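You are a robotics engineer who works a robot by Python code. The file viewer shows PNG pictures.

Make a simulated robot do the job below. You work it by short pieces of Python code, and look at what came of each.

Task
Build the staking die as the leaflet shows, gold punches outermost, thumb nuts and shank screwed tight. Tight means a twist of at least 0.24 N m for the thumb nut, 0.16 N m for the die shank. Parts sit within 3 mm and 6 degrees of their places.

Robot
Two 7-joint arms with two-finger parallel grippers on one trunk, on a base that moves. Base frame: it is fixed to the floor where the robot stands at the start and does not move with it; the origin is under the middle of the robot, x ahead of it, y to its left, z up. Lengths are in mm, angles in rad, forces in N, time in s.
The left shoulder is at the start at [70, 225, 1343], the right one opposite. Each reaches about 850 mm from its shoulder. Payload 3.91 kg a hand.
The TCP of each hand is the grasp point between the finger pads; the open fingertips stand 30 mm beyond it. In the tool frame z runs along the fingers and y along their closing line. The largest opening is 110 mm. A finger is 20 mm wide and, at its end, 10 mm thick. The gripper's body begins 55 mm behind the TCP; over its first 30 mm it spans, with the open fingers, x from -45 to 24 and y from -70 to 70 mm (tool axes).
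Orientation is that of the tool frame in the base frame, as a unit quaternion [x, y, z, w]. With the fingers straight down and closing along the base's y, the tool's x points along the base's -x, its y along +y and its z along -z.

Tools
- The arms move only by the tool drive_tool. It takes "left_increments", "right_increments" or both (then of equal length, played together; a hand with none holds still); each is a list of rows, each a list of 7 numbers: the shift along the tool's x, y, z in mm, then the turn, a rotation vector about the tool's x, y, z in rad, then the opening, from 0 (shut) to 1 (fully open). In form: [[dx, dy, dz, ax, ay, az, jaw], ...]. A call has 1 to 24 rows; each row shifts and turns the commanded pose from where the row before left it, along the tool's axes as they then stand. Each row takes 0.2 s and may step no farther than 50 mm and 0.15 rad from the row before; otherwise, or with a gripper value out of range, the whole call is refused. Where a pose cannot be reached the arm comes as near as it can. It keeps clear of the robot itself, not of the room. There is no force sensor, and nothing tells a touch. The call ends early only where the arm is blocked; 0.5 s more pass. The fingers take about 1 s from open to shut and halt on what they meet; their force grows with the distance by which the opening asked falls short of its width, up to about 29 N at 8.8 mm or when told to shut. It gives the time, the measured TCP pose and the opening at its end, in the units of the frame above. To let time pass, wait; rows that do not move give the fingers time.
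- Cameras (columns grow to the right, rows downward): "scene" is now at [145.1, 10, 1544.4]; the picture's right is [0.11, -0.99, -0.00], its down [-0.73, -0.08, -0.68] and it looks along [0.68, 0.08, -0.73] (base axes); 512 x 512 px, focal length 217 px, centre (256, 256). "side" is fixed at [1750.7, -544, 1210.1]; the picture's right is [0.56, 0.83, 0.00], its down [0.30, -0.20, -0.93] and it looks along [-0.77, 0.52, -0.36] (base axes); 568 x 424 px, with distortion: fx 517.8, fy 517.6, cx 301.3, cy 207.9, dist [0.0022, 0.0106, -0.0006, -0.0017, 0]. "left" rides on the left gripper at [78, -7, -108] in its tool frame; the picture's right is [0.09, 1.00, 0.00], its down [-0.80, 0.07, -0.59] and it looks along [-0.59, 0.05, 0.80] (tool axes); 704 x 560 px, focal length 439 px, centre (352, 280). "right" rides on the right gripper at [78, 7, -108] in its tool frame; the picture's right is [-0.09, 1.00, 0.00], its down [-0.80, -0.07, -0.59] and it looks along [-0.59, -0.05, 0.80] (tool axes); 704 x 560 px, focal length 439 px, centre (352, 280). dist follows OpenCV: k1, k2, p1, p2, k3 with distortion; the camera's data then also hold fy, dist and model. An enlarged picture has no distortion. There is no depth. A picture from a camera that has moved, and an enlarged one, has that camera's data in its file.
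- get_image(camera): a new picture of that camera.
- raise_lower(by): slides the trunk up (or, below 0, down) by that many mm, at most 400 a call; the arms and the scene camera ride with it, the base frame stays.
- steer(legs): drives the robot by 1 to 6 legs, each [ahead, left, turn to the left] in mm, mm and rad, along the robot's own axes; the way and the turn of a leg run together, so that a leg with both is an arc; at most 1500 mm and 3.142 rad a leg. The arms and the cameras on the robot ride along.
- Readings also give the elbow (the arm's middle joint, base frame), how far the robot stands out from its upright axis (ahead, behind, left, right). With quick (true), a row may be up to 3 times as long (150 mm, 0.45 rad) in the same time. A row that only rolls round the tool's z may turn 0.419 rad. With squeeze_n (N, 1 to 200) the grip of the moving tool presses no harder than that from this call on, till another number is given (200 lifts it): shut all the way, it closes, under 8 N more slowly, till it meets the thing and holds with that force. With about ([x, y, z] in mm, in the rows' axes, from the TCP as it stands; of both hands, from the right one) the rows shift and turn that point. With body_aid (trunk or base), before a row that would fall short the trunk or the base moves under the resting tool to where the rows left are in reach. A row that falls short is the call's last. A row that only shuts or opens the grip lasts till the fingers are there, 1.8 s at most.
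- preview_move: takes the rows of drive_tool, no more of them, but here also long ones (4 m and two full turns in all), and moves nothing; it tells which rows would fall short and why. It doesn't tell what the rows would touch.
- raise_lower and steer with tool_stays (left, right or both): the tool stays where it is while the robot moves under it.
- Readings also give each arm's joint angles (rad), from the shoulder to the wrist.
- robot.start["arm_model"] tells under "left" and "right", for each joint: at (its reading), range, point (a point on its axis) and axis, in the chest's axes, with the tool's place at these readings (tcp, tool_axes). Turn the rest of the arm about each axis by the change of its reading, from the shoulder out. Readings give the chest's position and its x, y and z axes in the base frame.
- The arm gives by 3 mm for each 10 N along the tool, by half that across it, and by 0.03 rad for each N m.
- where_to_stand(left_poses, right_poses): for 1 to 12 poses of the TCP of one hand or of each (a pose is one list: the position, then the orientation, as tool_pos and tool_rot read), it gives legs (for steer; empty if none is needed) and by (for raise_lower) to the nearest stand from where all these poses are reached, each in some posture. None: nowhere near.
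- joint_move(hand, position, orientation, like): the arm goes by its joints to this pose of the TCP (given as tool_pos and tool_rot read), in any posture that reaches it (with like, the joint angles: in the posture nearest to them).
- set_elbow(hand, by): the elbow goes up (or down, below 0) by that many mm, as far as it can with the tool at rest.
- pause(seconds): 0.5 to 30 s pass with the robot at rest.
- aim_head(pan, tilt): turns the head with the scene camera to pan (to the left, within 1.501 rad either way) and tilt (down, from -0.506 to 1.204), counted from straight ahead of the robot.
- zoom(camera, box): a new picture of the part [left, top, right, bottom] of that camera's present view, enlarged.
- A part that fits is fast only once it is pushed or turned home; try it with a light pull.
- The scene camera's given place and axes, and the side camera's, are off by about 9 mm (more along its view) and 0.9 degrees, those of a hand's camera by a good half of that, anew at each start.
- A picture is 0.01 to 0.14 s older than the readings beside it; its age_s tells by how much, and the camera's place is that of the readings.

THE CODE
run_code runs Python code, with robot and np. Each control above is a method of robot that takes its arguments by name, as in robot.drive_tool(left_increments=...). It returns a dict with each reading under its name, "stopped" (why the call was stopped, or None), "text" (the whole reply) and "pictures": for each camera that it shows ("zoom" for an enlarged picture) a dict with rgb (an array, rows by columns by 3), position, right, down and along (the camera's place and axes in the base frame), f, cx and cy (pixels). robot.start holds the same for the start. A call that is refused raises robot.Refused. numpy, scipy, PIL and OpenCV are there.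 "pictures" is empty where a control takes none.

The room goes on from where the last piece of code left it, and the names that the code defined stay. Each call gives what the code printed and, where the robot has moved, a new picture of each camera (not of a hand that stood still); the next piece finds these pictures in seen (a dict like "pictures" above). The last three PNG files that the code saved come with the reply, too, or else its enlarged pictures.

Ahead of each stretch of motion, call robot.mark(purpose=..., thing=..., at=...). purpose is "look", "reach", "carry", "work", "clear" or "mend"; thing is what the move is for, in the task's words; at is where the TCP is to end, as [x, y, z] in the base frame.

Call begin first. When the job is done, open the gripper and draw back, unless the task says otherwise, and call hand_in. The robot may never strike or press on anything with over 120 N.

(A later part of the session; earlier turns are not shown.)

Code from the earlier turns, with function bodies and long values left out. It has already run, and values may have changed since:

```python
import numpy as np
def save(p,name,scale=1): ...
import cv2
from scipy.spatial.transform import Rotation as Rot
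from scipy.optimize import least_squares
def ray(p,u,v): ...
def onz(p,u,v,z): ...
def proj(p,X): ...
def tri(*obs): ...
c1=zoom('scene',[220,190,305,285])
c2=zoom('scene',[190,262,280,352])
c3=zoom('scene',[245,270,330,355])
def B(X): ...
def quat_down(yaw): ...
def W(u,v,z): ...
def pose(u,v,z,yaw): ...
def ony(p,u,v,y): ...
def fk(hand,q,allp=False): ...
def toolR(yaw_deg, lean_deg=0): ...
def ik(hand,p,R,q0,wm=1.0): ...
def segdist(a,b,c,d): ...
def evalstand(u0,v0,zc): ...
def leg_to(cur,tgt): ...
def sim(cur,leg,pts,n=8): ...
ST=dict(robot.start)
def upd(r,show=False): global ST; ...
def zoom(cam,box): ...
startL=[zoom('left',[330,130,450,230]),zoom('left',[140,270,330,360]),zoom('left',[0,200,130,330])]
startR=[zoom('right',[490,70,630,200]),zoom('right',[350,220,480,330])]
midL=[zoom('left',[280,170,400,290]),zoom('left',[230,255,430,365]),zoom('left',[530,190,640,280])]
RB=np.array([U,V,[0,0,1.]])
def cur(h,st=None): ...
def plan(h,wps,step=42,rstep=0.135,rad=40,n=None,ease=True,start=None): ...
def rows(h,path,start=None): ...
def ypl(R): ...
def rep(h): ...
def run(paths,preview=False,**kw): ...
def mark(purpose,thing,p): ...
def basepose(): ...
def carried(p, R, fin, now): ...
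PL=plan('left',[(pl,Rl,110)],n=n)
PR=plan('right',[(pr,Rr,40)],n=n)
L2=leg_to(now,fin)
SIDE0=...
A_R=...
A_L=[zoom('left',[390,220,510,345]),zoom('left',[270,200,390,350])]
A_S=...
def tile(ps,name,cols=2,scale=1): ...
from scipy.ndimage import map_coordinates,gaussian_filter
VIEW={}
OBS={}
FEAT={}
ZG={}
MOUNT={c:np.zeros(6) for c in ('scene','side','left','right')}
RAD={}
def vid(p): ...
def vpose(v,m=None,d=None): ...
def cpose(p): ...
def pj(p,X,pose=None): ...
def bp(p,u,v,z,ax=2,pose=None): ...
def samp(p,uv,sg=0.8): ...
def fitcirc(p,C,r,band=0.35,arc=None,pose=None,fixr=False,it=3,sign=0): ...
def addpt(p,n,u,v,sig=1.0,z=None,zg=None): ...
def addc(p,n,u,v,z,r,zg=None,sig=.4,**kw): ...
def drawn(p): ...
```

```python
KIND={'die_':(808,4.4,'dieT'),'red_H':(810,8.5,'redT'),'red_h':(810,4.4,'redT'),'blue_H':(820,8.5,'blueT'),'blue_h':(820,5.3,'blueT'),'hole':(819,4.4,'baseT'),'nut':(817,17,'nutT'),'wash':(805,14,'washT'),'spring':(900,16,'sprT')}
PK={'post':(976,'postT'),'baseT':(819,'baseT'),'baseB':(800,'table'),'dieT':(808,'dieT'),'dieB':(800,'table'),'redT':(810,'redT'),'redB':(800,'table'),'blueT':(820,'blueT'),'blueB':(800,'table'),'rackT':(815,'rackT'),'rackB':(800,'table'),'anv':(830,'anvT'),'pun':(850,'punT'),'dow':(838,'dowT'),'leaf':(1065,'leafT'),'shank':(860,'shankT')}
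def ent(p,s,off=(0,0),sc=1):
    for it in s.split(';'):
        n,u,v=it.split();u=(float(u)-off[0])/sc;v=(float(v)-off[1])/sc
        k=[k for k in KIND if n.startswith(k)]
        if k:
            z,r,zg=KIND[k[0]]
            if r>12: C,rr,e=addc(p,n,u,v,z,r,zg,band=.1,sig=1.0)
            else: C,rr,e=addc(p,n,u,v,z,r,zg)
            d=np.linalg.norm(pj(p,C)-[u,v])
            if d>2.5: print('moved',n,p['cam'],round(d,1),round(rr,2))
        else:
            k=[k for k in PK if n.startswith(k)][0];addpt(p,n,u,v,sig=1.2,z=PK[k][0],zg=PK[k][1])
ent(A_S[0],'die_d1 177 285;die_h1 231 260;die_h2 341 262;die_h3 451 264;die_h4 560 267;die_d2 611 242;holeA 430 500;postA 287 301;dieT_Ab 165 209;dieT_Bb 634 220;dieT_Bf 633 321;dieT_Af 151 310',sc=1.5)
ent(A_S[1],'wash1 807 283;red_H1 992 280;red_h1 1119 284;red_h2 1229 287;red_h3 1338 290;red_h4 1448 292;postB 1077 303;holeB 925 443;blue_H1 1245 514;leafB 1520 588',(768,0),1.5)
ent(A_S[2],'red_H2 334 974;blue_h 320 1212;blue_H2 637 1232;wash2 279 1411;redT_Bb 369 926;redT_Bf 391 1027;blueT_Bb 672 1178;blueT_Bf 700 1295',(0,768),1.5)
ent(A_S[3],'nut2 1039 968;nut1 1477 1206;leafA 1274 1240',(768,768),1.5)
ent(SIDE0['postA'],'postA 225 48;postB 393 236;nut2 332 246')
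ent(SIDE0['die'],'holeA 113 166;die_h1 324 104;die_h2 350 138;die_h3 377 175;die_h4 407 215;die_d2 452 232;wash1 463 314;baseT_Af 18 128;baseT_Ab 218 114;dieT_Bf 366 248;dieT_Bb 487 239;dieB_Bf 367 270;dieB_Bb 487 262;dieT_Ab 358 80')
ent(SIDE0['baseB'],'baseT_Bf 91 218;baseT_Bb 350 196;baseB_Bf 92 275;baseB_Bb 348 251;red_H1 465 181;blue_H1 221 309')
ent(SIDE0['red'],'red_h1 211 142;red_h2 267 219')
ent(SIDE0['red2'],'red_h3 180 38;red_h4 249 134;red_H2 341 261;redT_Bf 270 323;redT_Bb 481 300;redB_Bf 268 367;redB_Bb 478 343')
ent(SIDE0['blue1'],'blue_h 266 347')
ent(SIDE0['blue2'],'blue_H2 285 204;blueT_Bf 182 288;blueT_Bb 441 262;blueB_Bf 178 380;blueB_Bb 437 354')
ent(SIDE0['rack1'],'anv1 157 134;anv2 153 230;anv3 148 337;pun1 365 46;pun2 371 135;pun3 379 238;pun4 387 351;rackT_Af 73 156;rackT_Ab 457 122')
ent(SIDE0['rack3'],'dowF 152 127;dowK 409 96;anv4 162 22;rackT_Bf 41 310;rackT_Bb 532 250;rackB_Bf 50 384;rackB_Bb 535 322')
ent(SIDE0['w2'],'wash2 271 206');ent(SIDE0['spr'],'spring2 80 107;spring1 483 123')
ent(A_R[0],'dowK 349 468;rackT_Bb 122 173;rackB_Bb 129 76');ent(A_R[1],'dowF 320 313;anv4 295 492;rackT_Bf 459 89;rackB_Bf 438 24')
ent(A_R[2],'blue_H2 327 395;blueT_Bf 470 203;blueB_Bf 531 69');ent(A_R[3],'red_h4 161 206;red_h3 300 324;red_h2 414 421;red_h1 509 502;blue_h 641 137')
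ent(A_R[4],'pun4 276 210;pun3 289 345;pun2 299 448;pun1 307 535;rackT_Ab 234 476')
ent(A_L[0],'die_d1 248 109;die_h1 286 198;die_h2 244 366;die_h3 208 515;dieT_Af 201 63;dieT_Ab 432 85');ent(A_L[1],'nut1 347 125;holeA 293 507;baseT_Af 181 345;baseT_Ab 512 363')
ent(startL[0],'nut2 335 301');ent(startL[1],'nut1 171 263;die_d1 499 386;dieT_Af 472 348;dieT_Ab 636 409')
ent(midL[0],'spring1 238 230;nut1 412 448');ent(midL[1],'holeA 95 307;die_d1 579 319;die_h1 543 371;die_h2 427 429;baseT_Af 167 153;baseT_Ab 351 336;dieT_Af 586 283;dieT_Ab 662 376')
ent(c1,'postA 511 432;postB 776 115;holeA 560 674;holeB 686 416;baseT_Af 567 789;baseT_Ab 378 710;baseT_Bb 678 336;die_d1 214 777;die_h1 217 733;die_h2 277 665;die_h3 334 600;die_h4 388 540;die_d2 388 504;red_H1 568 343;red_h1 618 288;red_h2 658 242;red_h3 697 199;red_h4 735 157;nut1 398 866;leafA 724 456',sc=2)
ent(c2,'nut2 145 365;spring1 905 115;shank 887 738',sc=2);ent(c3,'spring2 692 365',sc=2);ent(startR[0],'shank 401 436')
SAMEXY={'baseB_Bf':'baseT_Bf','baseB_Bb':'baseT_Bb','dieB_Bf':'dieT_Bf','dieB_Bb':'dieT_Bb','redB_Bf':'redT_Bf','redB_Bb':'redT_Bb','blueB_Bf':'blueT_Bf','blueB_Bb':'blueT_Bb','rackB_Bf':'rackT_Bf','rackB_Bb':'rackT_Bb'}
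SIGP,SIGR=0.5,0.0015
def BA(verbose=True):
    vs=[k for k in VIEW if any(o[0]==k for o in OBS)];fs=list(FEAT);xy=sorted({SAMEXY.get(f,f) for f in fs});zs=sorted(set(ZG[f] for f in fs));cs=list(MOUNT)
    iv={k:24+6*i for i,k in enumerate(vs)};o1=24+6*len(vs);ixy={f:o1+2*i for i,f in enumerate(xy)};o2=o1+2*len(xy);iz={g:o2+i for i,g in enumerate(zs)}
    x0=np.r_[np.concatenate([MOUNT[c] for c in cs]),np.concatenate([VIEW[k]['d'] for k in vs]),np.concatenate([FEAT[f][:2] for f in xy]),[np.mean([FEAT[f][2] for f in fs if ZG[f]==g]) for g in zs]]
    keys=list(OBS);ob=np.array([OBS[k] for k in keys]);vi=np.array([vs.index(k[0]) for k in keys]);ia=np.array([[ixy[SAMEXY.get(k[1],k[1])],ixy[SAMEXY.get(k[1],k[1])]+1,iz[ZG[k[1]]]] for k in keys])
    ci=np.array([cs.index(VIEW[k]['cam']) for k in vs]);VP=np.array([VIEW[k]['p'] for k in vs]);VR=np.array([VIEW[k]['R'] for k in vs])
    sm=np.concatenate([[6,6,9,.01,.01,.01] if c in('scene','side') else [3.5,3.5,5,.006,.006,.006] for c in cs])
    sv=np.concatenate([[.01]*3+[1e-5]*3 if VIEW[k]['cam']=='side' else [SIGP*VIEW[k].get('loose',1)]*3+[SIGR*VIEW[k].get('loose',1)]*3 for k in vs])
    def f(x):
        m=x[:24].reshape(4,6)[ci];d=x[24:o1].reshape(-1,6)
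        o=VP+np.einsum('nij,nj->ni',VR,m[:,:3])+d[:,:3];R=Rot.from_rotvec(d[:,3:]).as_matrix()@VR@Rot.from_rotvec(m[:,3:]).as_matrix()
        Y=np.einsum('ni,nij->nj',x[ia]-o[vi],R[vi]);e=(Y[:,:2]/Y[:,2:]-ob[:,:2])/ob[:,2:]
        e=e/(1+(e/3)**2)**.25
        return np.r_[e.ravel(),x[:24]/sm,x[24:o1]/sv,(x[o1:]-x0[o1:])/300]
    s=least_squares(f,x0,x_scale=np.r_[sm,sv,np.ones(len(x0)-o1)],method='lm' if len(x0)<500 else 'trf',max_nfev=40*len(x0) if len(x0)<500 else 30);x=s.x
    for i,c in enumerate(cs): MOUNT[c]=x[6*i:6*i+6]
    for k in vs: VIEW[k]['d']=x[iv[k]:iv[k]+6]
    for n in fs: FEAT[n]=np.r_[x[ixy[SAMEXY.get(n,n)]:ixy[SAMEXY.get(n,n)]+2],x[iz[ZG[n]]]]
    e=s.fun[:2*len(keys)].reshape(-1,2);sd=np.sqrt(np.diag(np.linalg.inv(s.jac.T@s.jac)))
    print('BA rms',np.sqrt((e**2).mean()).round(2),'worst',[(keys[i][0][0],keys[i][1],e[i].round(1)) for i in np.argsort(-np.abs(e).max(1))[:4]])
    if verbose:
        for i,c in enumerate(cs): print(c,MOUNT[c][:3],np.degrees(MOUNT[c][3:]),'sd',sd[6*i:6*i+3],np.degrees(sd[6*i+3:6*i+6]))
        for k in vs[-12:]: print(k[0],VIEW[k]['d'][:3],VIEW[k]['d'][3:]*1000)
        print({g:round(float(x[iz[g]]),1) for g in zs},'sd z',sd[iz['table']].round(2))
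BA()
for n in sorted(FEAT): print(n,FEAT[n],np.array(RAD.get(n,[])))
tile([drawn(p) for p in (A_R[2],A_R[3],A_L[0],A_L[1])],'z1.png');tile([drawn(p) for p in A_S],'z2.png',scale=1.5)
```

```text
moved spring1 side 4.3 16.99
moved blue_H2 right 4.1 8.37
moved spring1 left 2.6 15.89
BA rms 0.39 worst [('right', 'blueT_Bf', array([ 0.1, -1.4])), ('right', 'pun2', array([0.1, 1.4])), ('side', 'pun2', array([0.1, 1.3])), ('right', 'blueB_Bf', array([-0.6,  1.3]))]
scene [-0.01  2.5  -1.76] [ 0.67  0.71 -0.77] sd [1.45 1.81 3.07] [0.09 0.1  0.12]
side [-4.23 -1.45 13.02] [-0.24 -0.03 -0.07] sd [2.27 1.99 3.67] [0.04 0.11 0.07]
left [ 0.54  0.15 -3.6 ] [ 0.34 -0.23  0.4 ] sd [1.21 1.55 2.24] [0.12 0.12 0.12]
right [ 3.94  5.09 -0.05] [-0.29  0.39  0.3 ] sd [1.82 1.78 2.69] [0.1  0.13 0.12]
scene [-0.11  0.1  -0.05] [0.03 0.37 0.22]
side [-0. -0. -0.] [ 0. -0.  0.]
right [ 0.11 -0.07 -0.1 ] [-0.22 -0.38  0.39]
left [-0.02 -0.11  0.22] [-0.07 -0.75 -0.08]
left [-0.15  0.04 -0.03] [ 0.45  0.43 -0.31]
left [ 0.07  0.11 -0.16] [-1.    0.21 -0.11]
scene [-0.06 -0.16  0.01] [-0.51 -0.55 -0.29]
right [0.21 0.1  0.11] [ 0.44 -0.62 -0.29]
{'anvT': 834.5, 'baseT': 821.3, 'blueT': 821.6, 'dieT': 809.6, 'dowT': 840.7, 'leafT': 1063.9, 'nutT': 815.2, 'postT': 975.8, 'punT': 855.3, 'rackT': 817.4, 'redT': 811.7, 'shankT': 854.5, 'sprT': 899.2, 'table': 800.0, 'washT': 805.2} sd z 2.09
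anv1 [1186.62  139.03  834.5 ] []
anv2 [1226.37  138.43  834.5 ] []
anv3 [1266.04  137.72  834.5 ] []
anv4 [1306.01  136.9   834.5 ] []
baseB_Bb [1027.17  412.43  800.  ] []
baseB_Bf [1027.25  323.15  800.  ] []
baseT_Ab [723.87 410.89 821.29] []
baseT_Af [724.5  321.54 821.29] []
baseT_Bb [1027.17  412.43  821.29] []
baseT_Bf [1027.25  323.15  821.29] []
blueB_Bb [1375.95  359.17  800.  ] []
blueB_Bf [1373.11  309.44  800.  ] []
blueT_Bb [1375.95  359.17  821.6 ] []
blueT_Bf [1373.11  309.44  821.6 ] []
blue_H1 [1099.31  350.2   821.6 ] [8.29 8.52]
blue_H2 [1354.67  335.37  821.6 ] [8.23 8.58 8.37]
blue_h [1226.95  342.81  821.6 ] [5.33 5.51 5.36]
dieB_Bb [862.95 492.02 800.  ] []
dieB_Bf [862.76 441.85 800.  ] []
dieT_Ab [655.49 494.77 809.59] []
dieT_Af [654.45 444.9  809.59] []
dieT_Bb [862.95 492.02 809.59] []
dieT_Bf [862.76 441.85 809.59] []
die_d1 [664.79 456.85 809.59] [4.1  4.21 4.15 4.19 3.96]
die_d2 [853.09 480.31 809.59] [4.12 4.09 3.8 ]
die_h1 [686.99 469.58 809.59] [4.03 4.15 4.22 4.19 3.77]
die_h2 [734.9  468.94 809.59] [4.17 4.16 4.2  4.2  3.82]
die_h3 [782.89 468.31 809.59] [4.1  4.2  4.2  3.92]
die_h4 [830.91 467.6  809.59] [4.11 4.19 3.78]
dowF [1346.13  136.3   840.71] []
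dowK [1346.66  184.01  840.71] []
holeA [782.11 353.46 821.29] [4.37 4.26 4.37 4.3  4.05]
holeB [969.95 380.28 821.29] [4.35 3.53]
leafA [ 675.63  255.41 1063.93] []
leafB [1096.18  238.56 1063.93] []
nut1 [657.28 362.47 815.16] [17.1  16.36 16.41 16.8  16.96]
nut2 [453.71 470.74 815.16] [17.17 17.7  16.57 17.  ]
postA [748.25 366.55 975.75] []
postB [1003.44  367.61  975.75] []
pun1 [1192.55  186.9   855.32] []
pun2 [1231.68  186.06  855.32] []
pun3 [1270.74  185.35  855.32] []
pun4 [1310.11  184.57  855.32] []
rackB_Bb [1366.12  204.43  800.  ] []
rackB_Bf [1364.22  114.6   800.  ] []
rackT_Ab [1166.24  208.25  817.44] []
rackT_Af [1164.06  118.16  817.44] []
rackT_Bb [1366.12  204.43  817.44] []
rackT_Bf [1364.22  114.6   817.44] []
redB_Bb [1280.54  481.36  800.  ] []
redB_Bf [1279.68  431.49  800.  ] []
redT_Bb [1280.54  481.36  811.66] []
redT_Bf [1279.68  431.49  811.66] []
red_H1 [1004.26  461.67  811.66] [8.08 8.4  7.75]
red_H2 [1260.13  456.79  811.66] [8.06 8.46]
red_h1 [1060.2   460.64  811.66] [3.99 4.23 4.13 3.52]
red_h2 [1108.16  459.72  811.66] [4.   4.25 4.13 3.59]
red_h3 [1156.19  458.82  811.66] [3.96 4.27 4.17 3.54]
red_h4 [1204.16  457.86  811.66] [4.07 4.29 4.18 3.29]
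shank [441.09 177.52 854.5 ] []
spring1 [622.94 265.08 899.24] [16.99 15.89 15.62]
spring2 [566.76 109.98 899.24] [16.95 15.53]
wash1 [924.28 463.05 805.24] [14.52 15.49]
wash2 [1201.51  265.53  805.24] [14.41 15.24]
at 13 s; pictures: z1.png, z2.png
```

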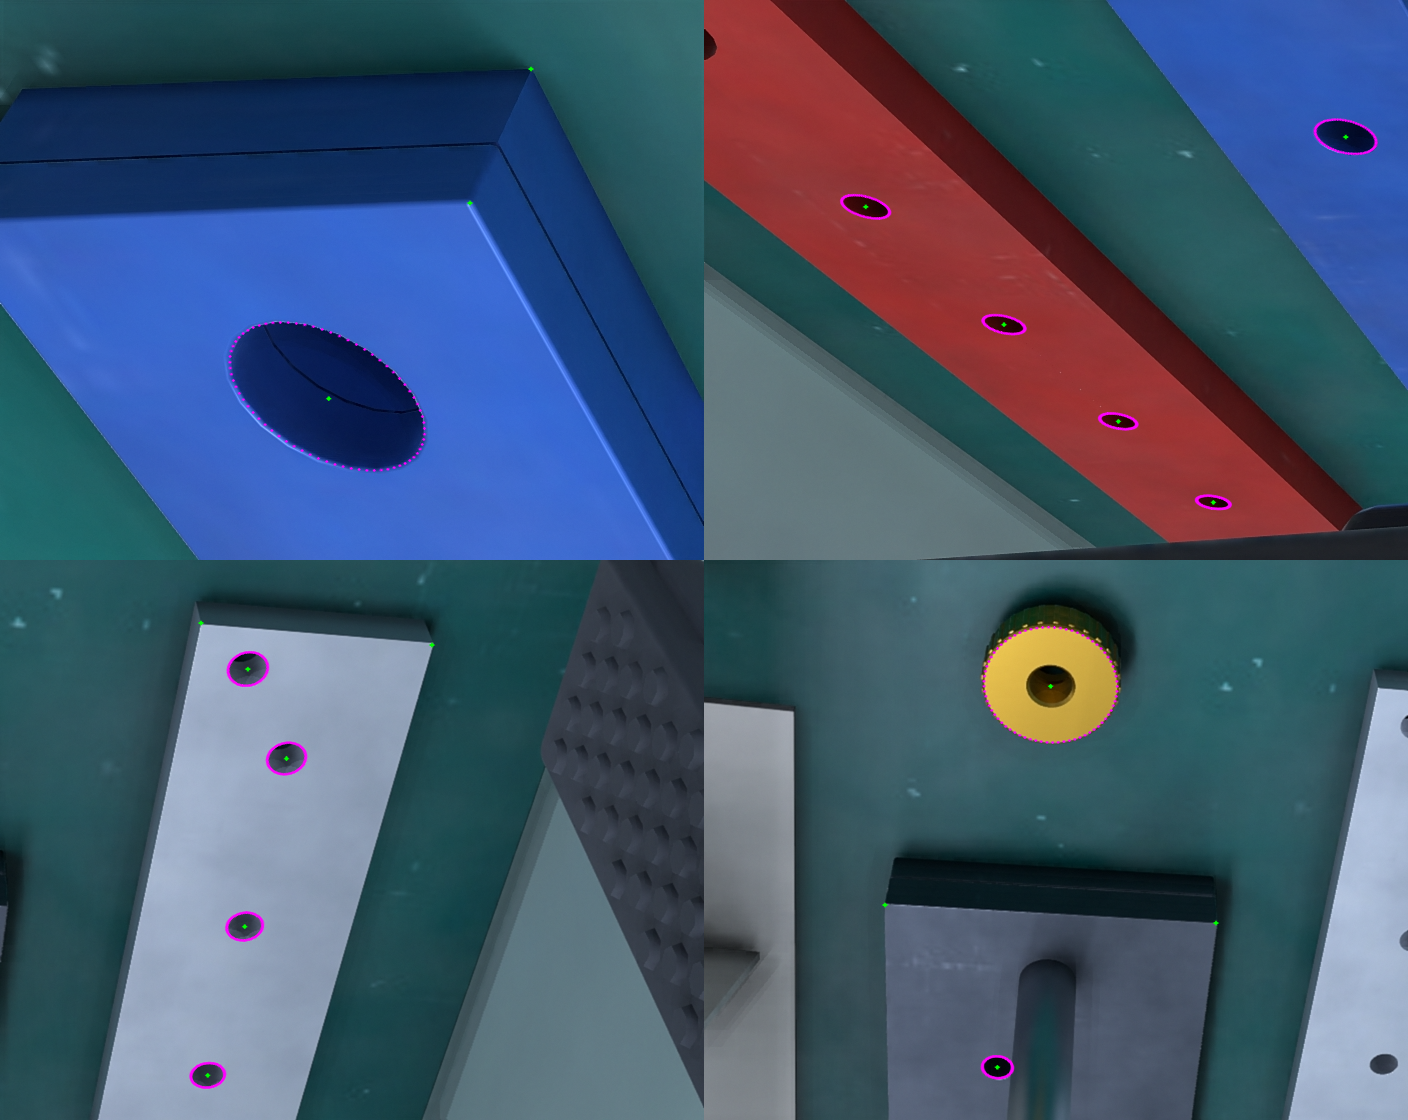

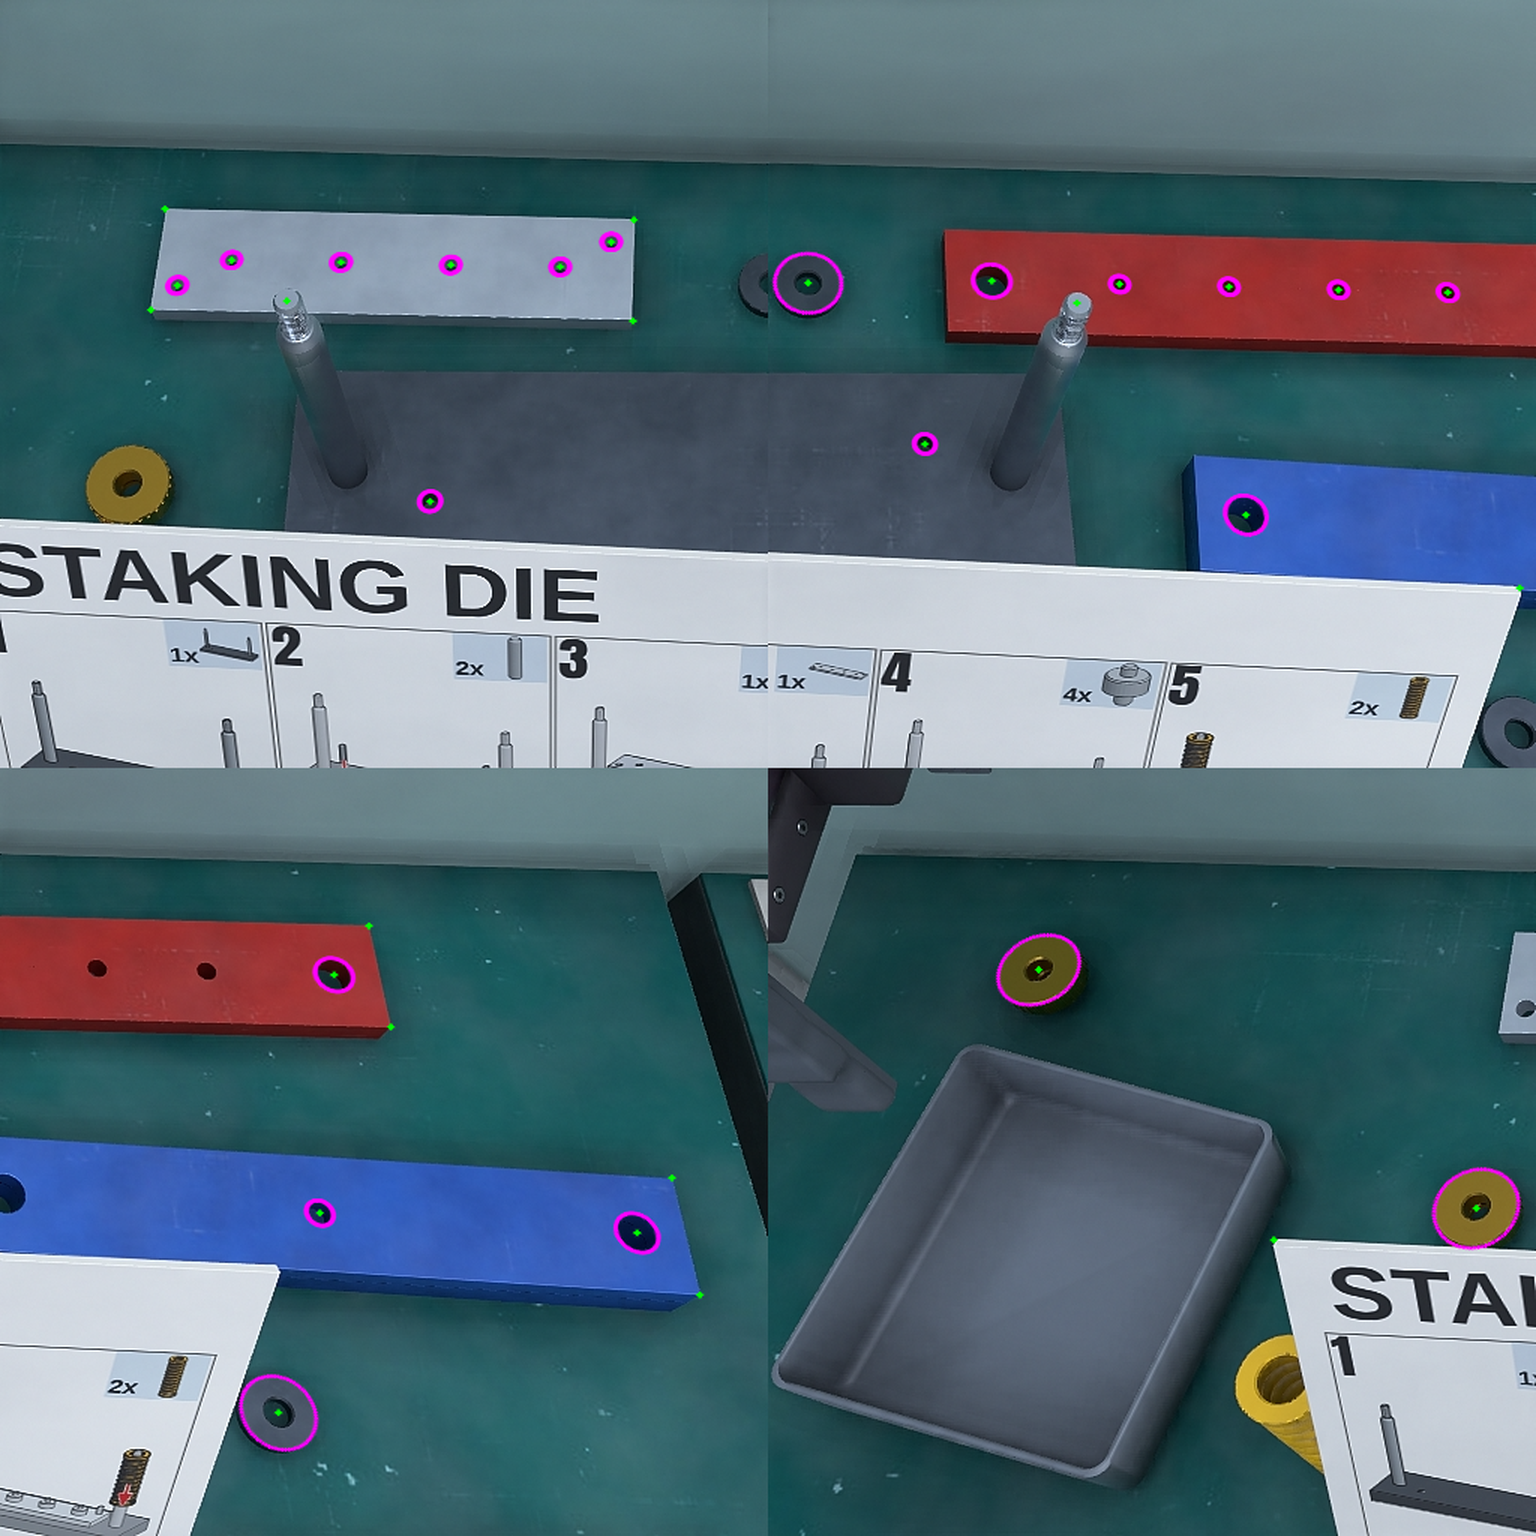

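```python
F_R=[zoom('right',[215,165,335,261]),zoom('right',[360,155,480,251])]
F_L=[zoom('left',[110,175,230,271]),zoom('left',[470,200,590,296])]
F_side=zoom('side',[165,245,275,327]);F_sc=zoom('scene',[420,270,506,356]);F_scL=zoom('scene',[70,195,156,281])
tile(F_R+F_L,'z1.png');tile([F_side],'z2.png',cols=1,scale=2);tile([F_sc,F_scL],'z3.png',scale=1.7)
print('wall',bp(A_S[0],10/1.5,145/1.5,800),bp(A_S[1],700/1.5,181/1.5,800),bp(SIDE0['red2'],500,130,800),bp(A_L[0],470,420,800))
```

```text
wall [577.21 533.11 800.  ] [1228.61  521.68  800.  ] [1196.68  529.2   800.  ] [754.87 530.11 800.  ]
at 13 s; pictures: z1.png, z2.png, z3.png
```

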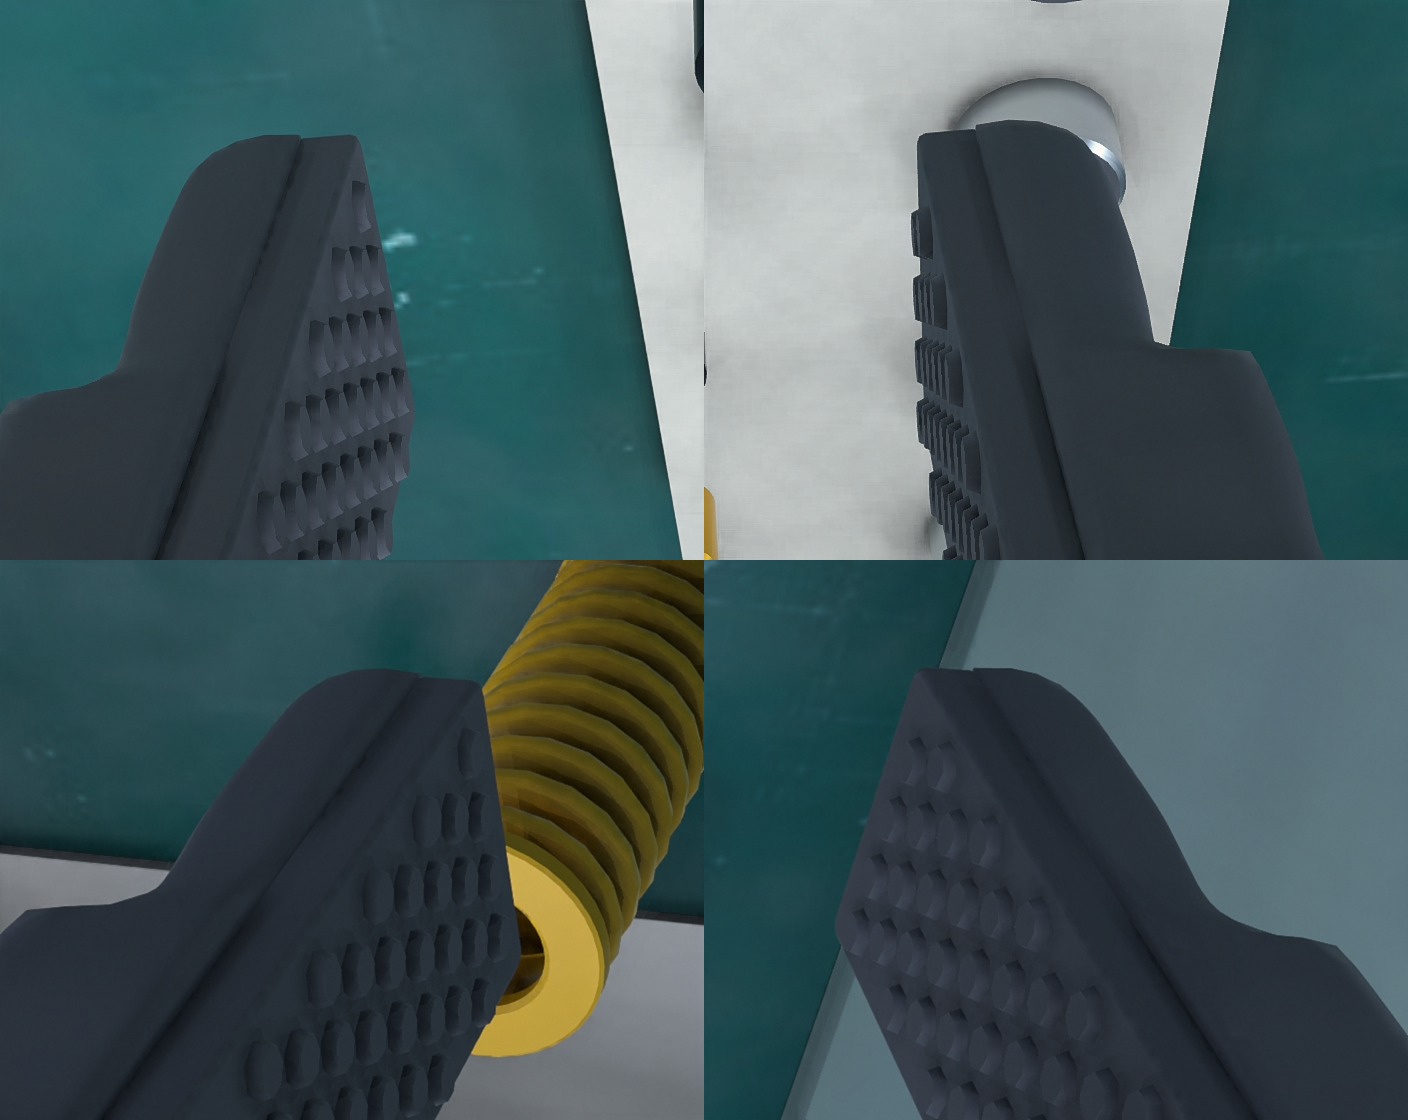

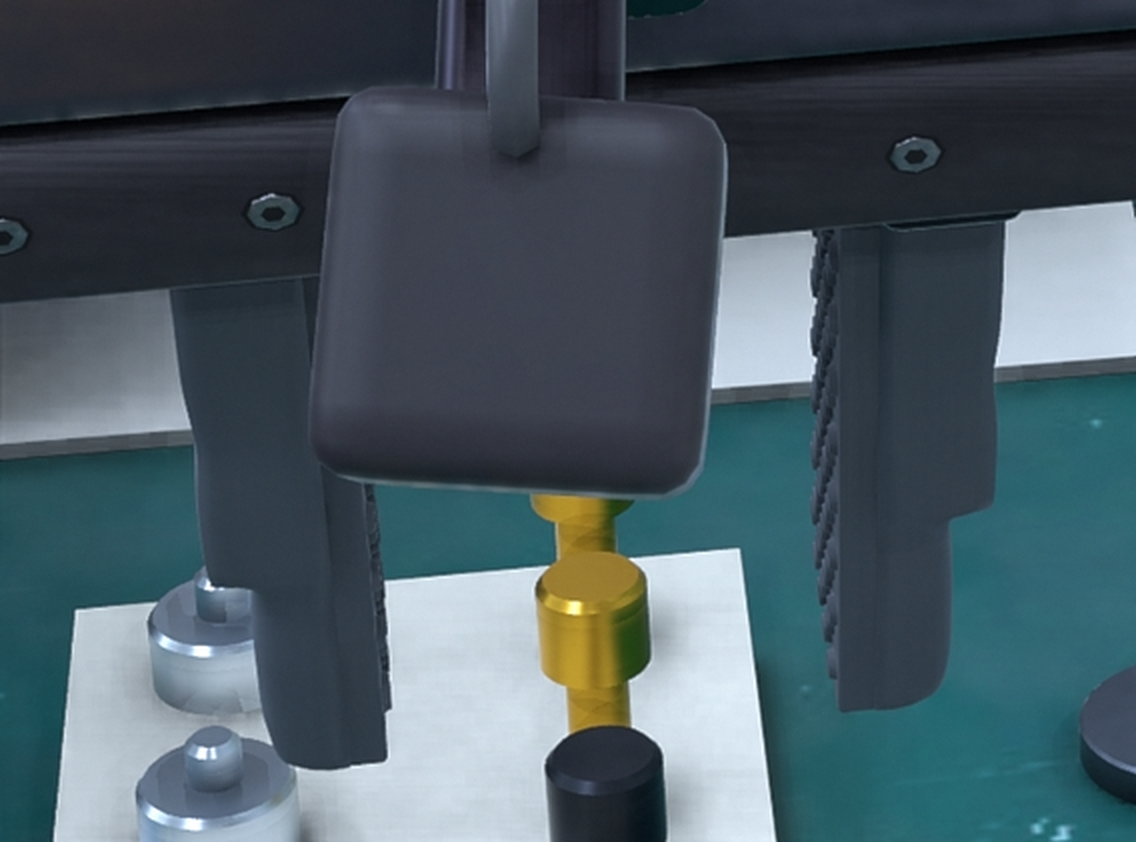

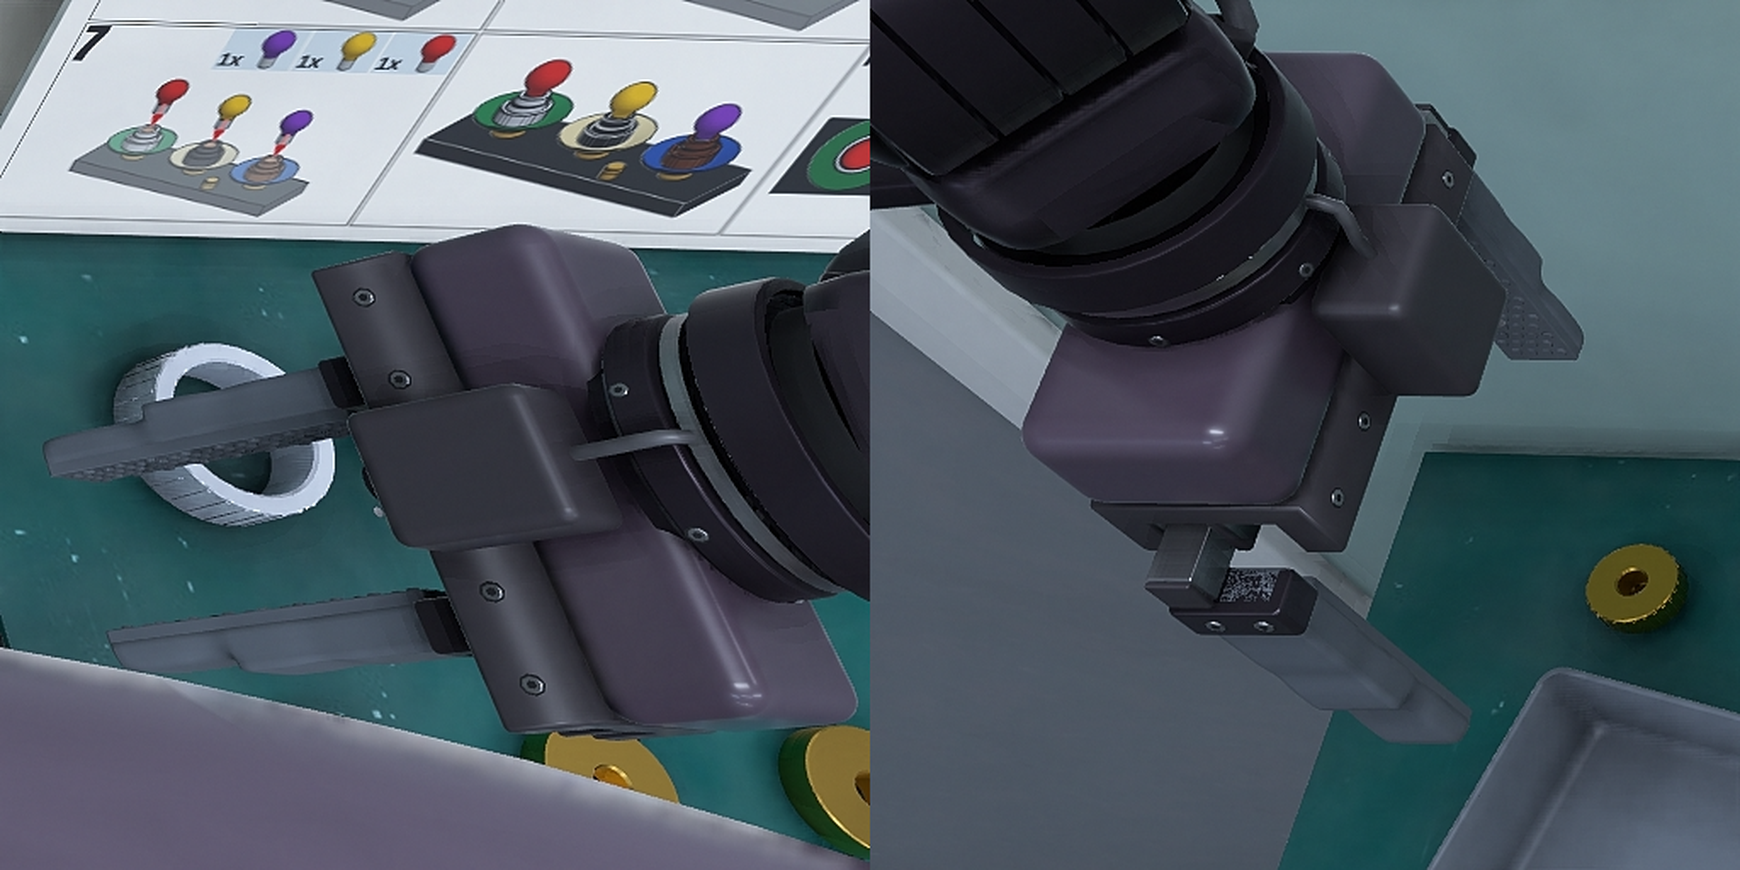

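```python
def nomR(h):
    s=1 if h=='left' else -1
    al=np.array([-0.5924,s*0.0524,0.8039]);al/=np.linalg.norm(al);rt=np.cross([0,0,1.],al)*-1;rt/=np.linalg.norm(rt);dn=np.cross(al,rt)
    return np.c_[rt,dn,al]
NM={h:(np.array([78,-6.9 if h=='left' else 6.9,-108.]),nomR(h)) for h in ('left','right')}
print(NM)
def v2tool(v,d=None):
    t,Rn=NM[v['cam']];R=v['R']@Rn.T;p=v['p']-R@t
    if d is not None: return p+d[:3],Rot.from_rotvec(d[3:]).as_matrix()@R
    return p,R
TOBS=[] # (view of picture, hand view, sx, sy, width, x, y, sigma)
def addt(p,hp,sx,sy,w,u,v,sig=1.5): TOBS.append((vid(p),vid(hp),sx,sy,w,(u-p['cx'])/p['f'],(v-p['cy'])/p['f'],sig/p['f']))
addt(F_R[0],F_R[0],1,-1,40.4,358,135,2);addt(F_R[0],F_R[0],-1,-1,40.4,413,410,8);addt(F_R[1],F_R[0],1,1,40.4,215,133,2)
addt(F_side,F_R[0],1,1,40.4,387/2,762/2);addt(F_side,F_R[0],1,-1,40.4,839/2,712/2)
addt(F_sc,F_R[0],-1,-1,40.4,52/1.7,476/1.7);addt(F_sc,F_R[0],-1,1,40.4,107/1.7,630/1.7)
addt(startR[0],startR[0],1,1,110,92,429,2)
addt(F_L[0],F_L[0],1,-1,110,482,122,2);addt(F_L[0],F_L[0],-1,-1,110,521,405,4);addt(F_L[1],F_L[0],1,1,110,216,109,2);addt(F_L[1],F_L[0],-1,1,110,130,372,4)
addt(F_scL,F_L[0],1,1,110,(1505-870)/1.7,360/1.7);addt(F_scL,F_L[0],-1,1,110,(1581-870)/1.7,359/1.7)
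TP=np.array([10,0.5,30.,0,0,0,0]) # half width, pad offset, tip z, xy offset left, xy offset right
def BA(verbose=True):
    global TP
    vs=[k for k in VIEW if any(o[0]==k for o in OBS) or any(k in t[:2] for t in TOBS)];fs=list(FEAT);xy=sorted({SAMEXY.get(f,f) for f in fs});zs=sorted(set(ZG[f] for f in fs));cs=list(MOUNT)
    iv={k:31+6*i for i,k in enumerate(vs)};o1=31+6*len(vs);ixy={f:o1+2*i for i,f in enumerate(xy)};o2=o1+2*len(xy);iz={g:o2+i for i,g in enumerate(zs)}
    x0=np.r_[np.concatenate([MOUNT[c] for c in cs]),TP,np.concatenate([VIEW[k]['d'] for k in vs]),np.concatenate([FEAT[f][:2] for f in xy]),[np.mean([FEAT[f][2] for f in fs if ZG[f]==g]) for g in zs]]
    keys=list(OBS);ob=np.array([OBS[k] for k in keys]);vi=np.array([vs.index(k[0]) for k in keys]);ia=np.array([[ixy[SAMEXY.get(k[1],k[1])],ixy[SAMEXY.get(k[1],k[1])]+1,iz[ZG[k[1]]]] for k in keys])
    ci=np.array([cs.index(VIEW[k]['cam']) for k in vs]);VP=np.array([VIEW[k]['p'] for k in vs]);VR=np.array([VIEW[k]['R'] for k in vs])
    sm=np.concatenate([[6,6,9,.01,.01,.01] if c in('scene','side') else [3.5,3.5,5,.006,.006,.006] for c in cs]);st_=np.array([1,1,.3,.25,.25,.25,.25])
    sv=np.concatenate([[.01]*3+[1e-5]*3 if VIEW[k]['cam']=='side' else [SIGP*VIEW[k].get('loose',1)]*3+[SIGR*VIEW[k].get('loose',1)]*3 for k in vs])
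    ta=np.array([t[2:] for t in TOBS]);tv=np.array([vs.index(t[0]) for t in TOBS]);thv=np.array([vs.index(t[1]) for t in TOBS]);isr=np.array([t[1][0]=='right' for t in TOBS])
    tR=np.array([v2tool(VIEW[t[1]])[1] for t in TOBS]);tn=np.array([NM[t[1][0]][0] for t in TOBS])
    def f(x):
        m=x[:24].reshape(4,6)[ci];d=x[31:o1].reshape(-1,6);T=x[24:31];dR=Rot.from_rotvec(d[:,3:]).as_matrix()
        o=VP+np.einsum('nij,nj->ni',VR,m[:,:3])+d[:,:3];R=dR@VR@Rot.from_rotvec(m[:,3:]).as_matrix()
        L=np.c_[ta[:,0]*T[0]+np.where(isr,T[5],T[3]),ta[:,1]*(ta[:,2]/2+T[1])+np.where(isr,T[6],T[4]),np.full(len(ta),T[2])]
        Xt=VP[thv]+d[thv,:3]+np.einsum('nij,nj->ni',dR[thv]@tR,L-tn)
        X=np.r_[x[ia],Xt];w=np.r_[vi,tv];O=np.r_[ob,ta[:,3:]]
        Y=np.einsum('ni,nij->nj',X-o[w],R[w]);e=(Y[:,:2]/Y[:,2:]-O[:,:2])/O[:,2:]
        e=e/(1+(e/3)**2)**.25
        return np.r_[e.ravel(),x[:24]/sm,(T-[10,.5,30,0,0,0,0])/st_,x[31:o1]/sv,(x[o1:]-x0[o1:])/300]
    sc=np.r_[sm,st_,sv,np.ones(len(x0)-o1)];x=x0.copy()
    for it in range(6):
        r0=f(x);J=np.stack([(f(x+np.eye(1,len(x),i)[0]*sc[i]*1e-4)-r0)/1e-4 for i in range(len(x))],1);H=J.T@J
        dx=-np.linalg.solve(H,J.T@r0)*sc;a=1
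        while a>.01 and (f(x+a*dx)**2).sum()>(r0**2).sum(): a/=2
        x=x+a*dx
        if np.abs(a*dx/sc).max()<.01: break
    for i,c in enumerate(cs): MOUNT[c]=x[6*i:6*i+6]
    TP=x[24:31]
    for k in vs: VIEW[k]['d']=x[iv[k]:iv[k]+6]
    for n in fs: FEAT[n]=np.r_[x[ixy[SAMEXY.get(n,n)]:ixy[SAMEXY.get(n,n)]+2],x[iz[ZG[n]]]]
    nm=[(k[0][0],k[1]) for k in keys]+[(t[0][0],'finger',t[2],t[3]) for t in TOBS]
    e=f(x)[:2*len(nm)].reshape(-1,2);sd=np.sqrt(np.diag(np.linalg.inv(H)))*sc
    print('BA rms',np.sqrt((e**2).mean()).round(2),'worst',[(nm[i],e[i].round(1)) for i in np.argsort(-np.abs(e).max(1))[:4]])
    if verbose:
        for i,c in enumerate(cs): print(c,MOUNT[c][:3],np.degrees(MOUNT[c][3:]),'sd',sd[6*i:6*i+3],np.degrees(sd[6*i+3:6*i+6]))
        print('finger',TP,sd[24:31])
        for k in vs[-8:]: print(k[0],VIEW[k]['d'][:3],VIEW[k]['d'][3:]*1000)
        print({g:round(float(x[iz[g]]),1) for g in zs},'sd z',sd[iz['table']].round(2))
SIGP,SIGR=0.25,0.0005
BA()
for n in ('dowK','dowF','holeA','holeB','postA','postB'): print(n,FEAT[n])
for p in (startR[0],F_R[0],startL[0],midL[0],F_L[0]):
    t,R=v2tool(VIEW[vid(p)]);print(p['cam'],t,ypl(R),t-cur(p['cam'],p['st'])[0])
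```

```text
{'left': (array([  78. ,   -6.9, -108. ]), array([[ 0.09, -0.8 , -0.59],
       [ 1.  ,  0.07,  0.05],
       [-0.  , -0.59,  0.8 ]])), 'right': (array([  78. ,    6.9, -108. ]), array([[-0.09, -0.8 , -0.59],
       [ 1.  , -0.07, -0.05],
       [-0.  , -0.59,  0.8 ]]))}
BA rms 0.42 worst [(('scene', 'finger', 1, 1), array([ 2., -0.])), (('right', 'blueB_Bf'), array([-0.5,  1.4])), (('right', 'pun2'), array([0. , 1.4])), (('right', 'blueT_Bf'), array([ 0. , -1.4]))]
scene [-0.64  2.92 -0.6 ] [ 0.71  0.73 -0.78] sd [0.9  0.79 0.68] [0.05 0.05 0.04]
side [-3.85 -1.93 14.35] [-0.26 -0.02 -0.08] sd [0.65 0.6  0.98] [0.03 0.04 0.05]
left [ 1.42 -0.65 -2.84] [ 0.25 -0.29  0.41] sd [0.37 0.36 0.43] [0.06 0.07 0.05]
right [3.47 5.65 0.85] [-0.25  0.4   0.28] sd [0.33 0.34 0.55] [0.05 0.06 0.06]
finger [ 9.82  0.6  29.94 -0.06  0.01  0.05  0.01] [0.1  0.1  0.3  0.23 0.23 0.24 0.24]
scene [-0.13  0.09  0.  ] [0.2  0.35 0.21]
side [-0. -0. -0.] [-0. -0.  0.]
right [ 0.05 -0.02 -0.15] [-0.09 -0.14 -0.02]
left [ 0.02 -0.03  0.29] [ 0.07 -0.39 -0.08]
left [-0.04  0.07 -0.02] [0.14 0.08 0.02]
left [ 0.06  0.02 -0.14] [-0.38  0.06 -0.01]
scene [-0.02 -0.15 -0.03] [-0.36 -0.02 -0.3 ]
right [0.07 0.03 0.04] [ 0.07 -0.1  -0.05]
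{'anvT': 834.6, 'baseT': 821.3, 'blueT': 821.7, 'dieT': 809.6, 'dowT': 840.8, 'leafT': 1063.5, 'nutT': 815.1, 'postT': 975.6, 'punT': 855.4, 'rackT': 817.5, 'redT': 811.8, 'shankT': 851.4, 'sprT': 899.0, 'table': 800.1, 'washT': 805.3} sd z 0.47
dowK [1345.79  184.7   840.8 ]
dowF [1345.28  137.03  840.8 ]
holeA [781.8  354.04 821.27]
holeB [969.45 380.84 821.27]
postA [747.95 367.01 975.63]
postB [1002.83  368.1   975.63]
right [ 442.9     9.7  1034.18] [-157.28   -0.09    0.  ] [-0.55  0.12  0.18]
right [1385.18  184.37  961.9 ] [ 0.13 22.01 -0.08] [-1.35  0.45  1.3 ]
left [ 410.38  416.44 1031.56] [-157.3    -0.11    0.01] [ 0.04  0.68 -1.04]
left [ 556.19  217.23 1082.91] [-130.04   -0.16    0.2 ] [ 0.19  0.15 -0.79]
left [ 530.62  373.83 1057.71] [-179.99    0.      0.07] [-0.41  1.45  0.11]
at 13 s; pictures: none, as the robot has not moved
```

```python
def pic(cam):
    p=robot.get_image(camera=cam)['pictures'][cam];p['cam']=cam;p['st']=ST;return p
_cur={}
def cur(h,st=None):
    if st is not None: return RB@np.array(st[h+'_tool_pos']),RB@Rot.from_quat(st[h+'_tool_rot']).as_matrix()
    if _cur.get(h,(None,))[0] is not ST:
        p=pic(h);_cur[h]=(ST,vid(p))
    v=VIEW[_cur[h][1]];return v2tool(v,v['d'])
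def at(X,L,R): return np.array(X,float)-R@np.array(L,float)   # TCP that puts tool point L at X
def zat(cam,X,half=None,zf=6):
    p=pic(cam);uv=pj(p,X);H,Wd=p['rgb'].shape[:2];w,h=Wd/zf/2,H/zf/2
    c=np.array([np.clip(uv[0],w,Wd-w),np.clip(uv[1],h,H-h)])
    return zoom(cam,[c[0]-w,c[1]-h,c[0]+w,c[1]+h])
def circ(p,C,r,n=48):
    a=np.linspace(0,2*np.pi,n,endpoint=False);p.setdefault('_dr',[]).append(pj(p,np.array(C)+r*np.c_[np.cos(a),np.sin(a),0*a]))
Rd=toolR(0,22);Ld=np.array([-2.3,0,19.3])
g=at(FEAT['dowK'],Ld,Rd);print(g)
mark('reach','dowel pin',g)
r=run({'right':plan('right',[(g+[0,0,35],Rd,26),(g,Rd,26)],rad=25,step=35)})
print(list(r['pictures']),cur('right')[0]-g,cur('right',ST)[0]-g)
z=zat('right',FEAT['dowK']+[0,0,-8],zf=4);circ(z,FEAT['dowK'],2.5);circ(z,np.r_[FEAT['dowK'][:2],817.5],4.3);save(drawn(z),'z1.png')
```

```text
[1355.16  184.7   857.83]
["right joints allow a turn about the tool's z of: [2.967, -2.967]"]
right tcp [1355.4   183.2   857.47] yaw,lean,roll [-0.27 22.    0.1 ] w 26.4 elbow [1394.   50. 1359.] q [ 1.08  1.5  -2.17  1.48 -0.47  0.43  0.02] chest z 1389.7 t 14.2
[] [ 0.25 -1.5  -0.36] [ 2.03 -0.59 -1.63]
at 14 s; pictures: scene, right, side, z1.png
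```

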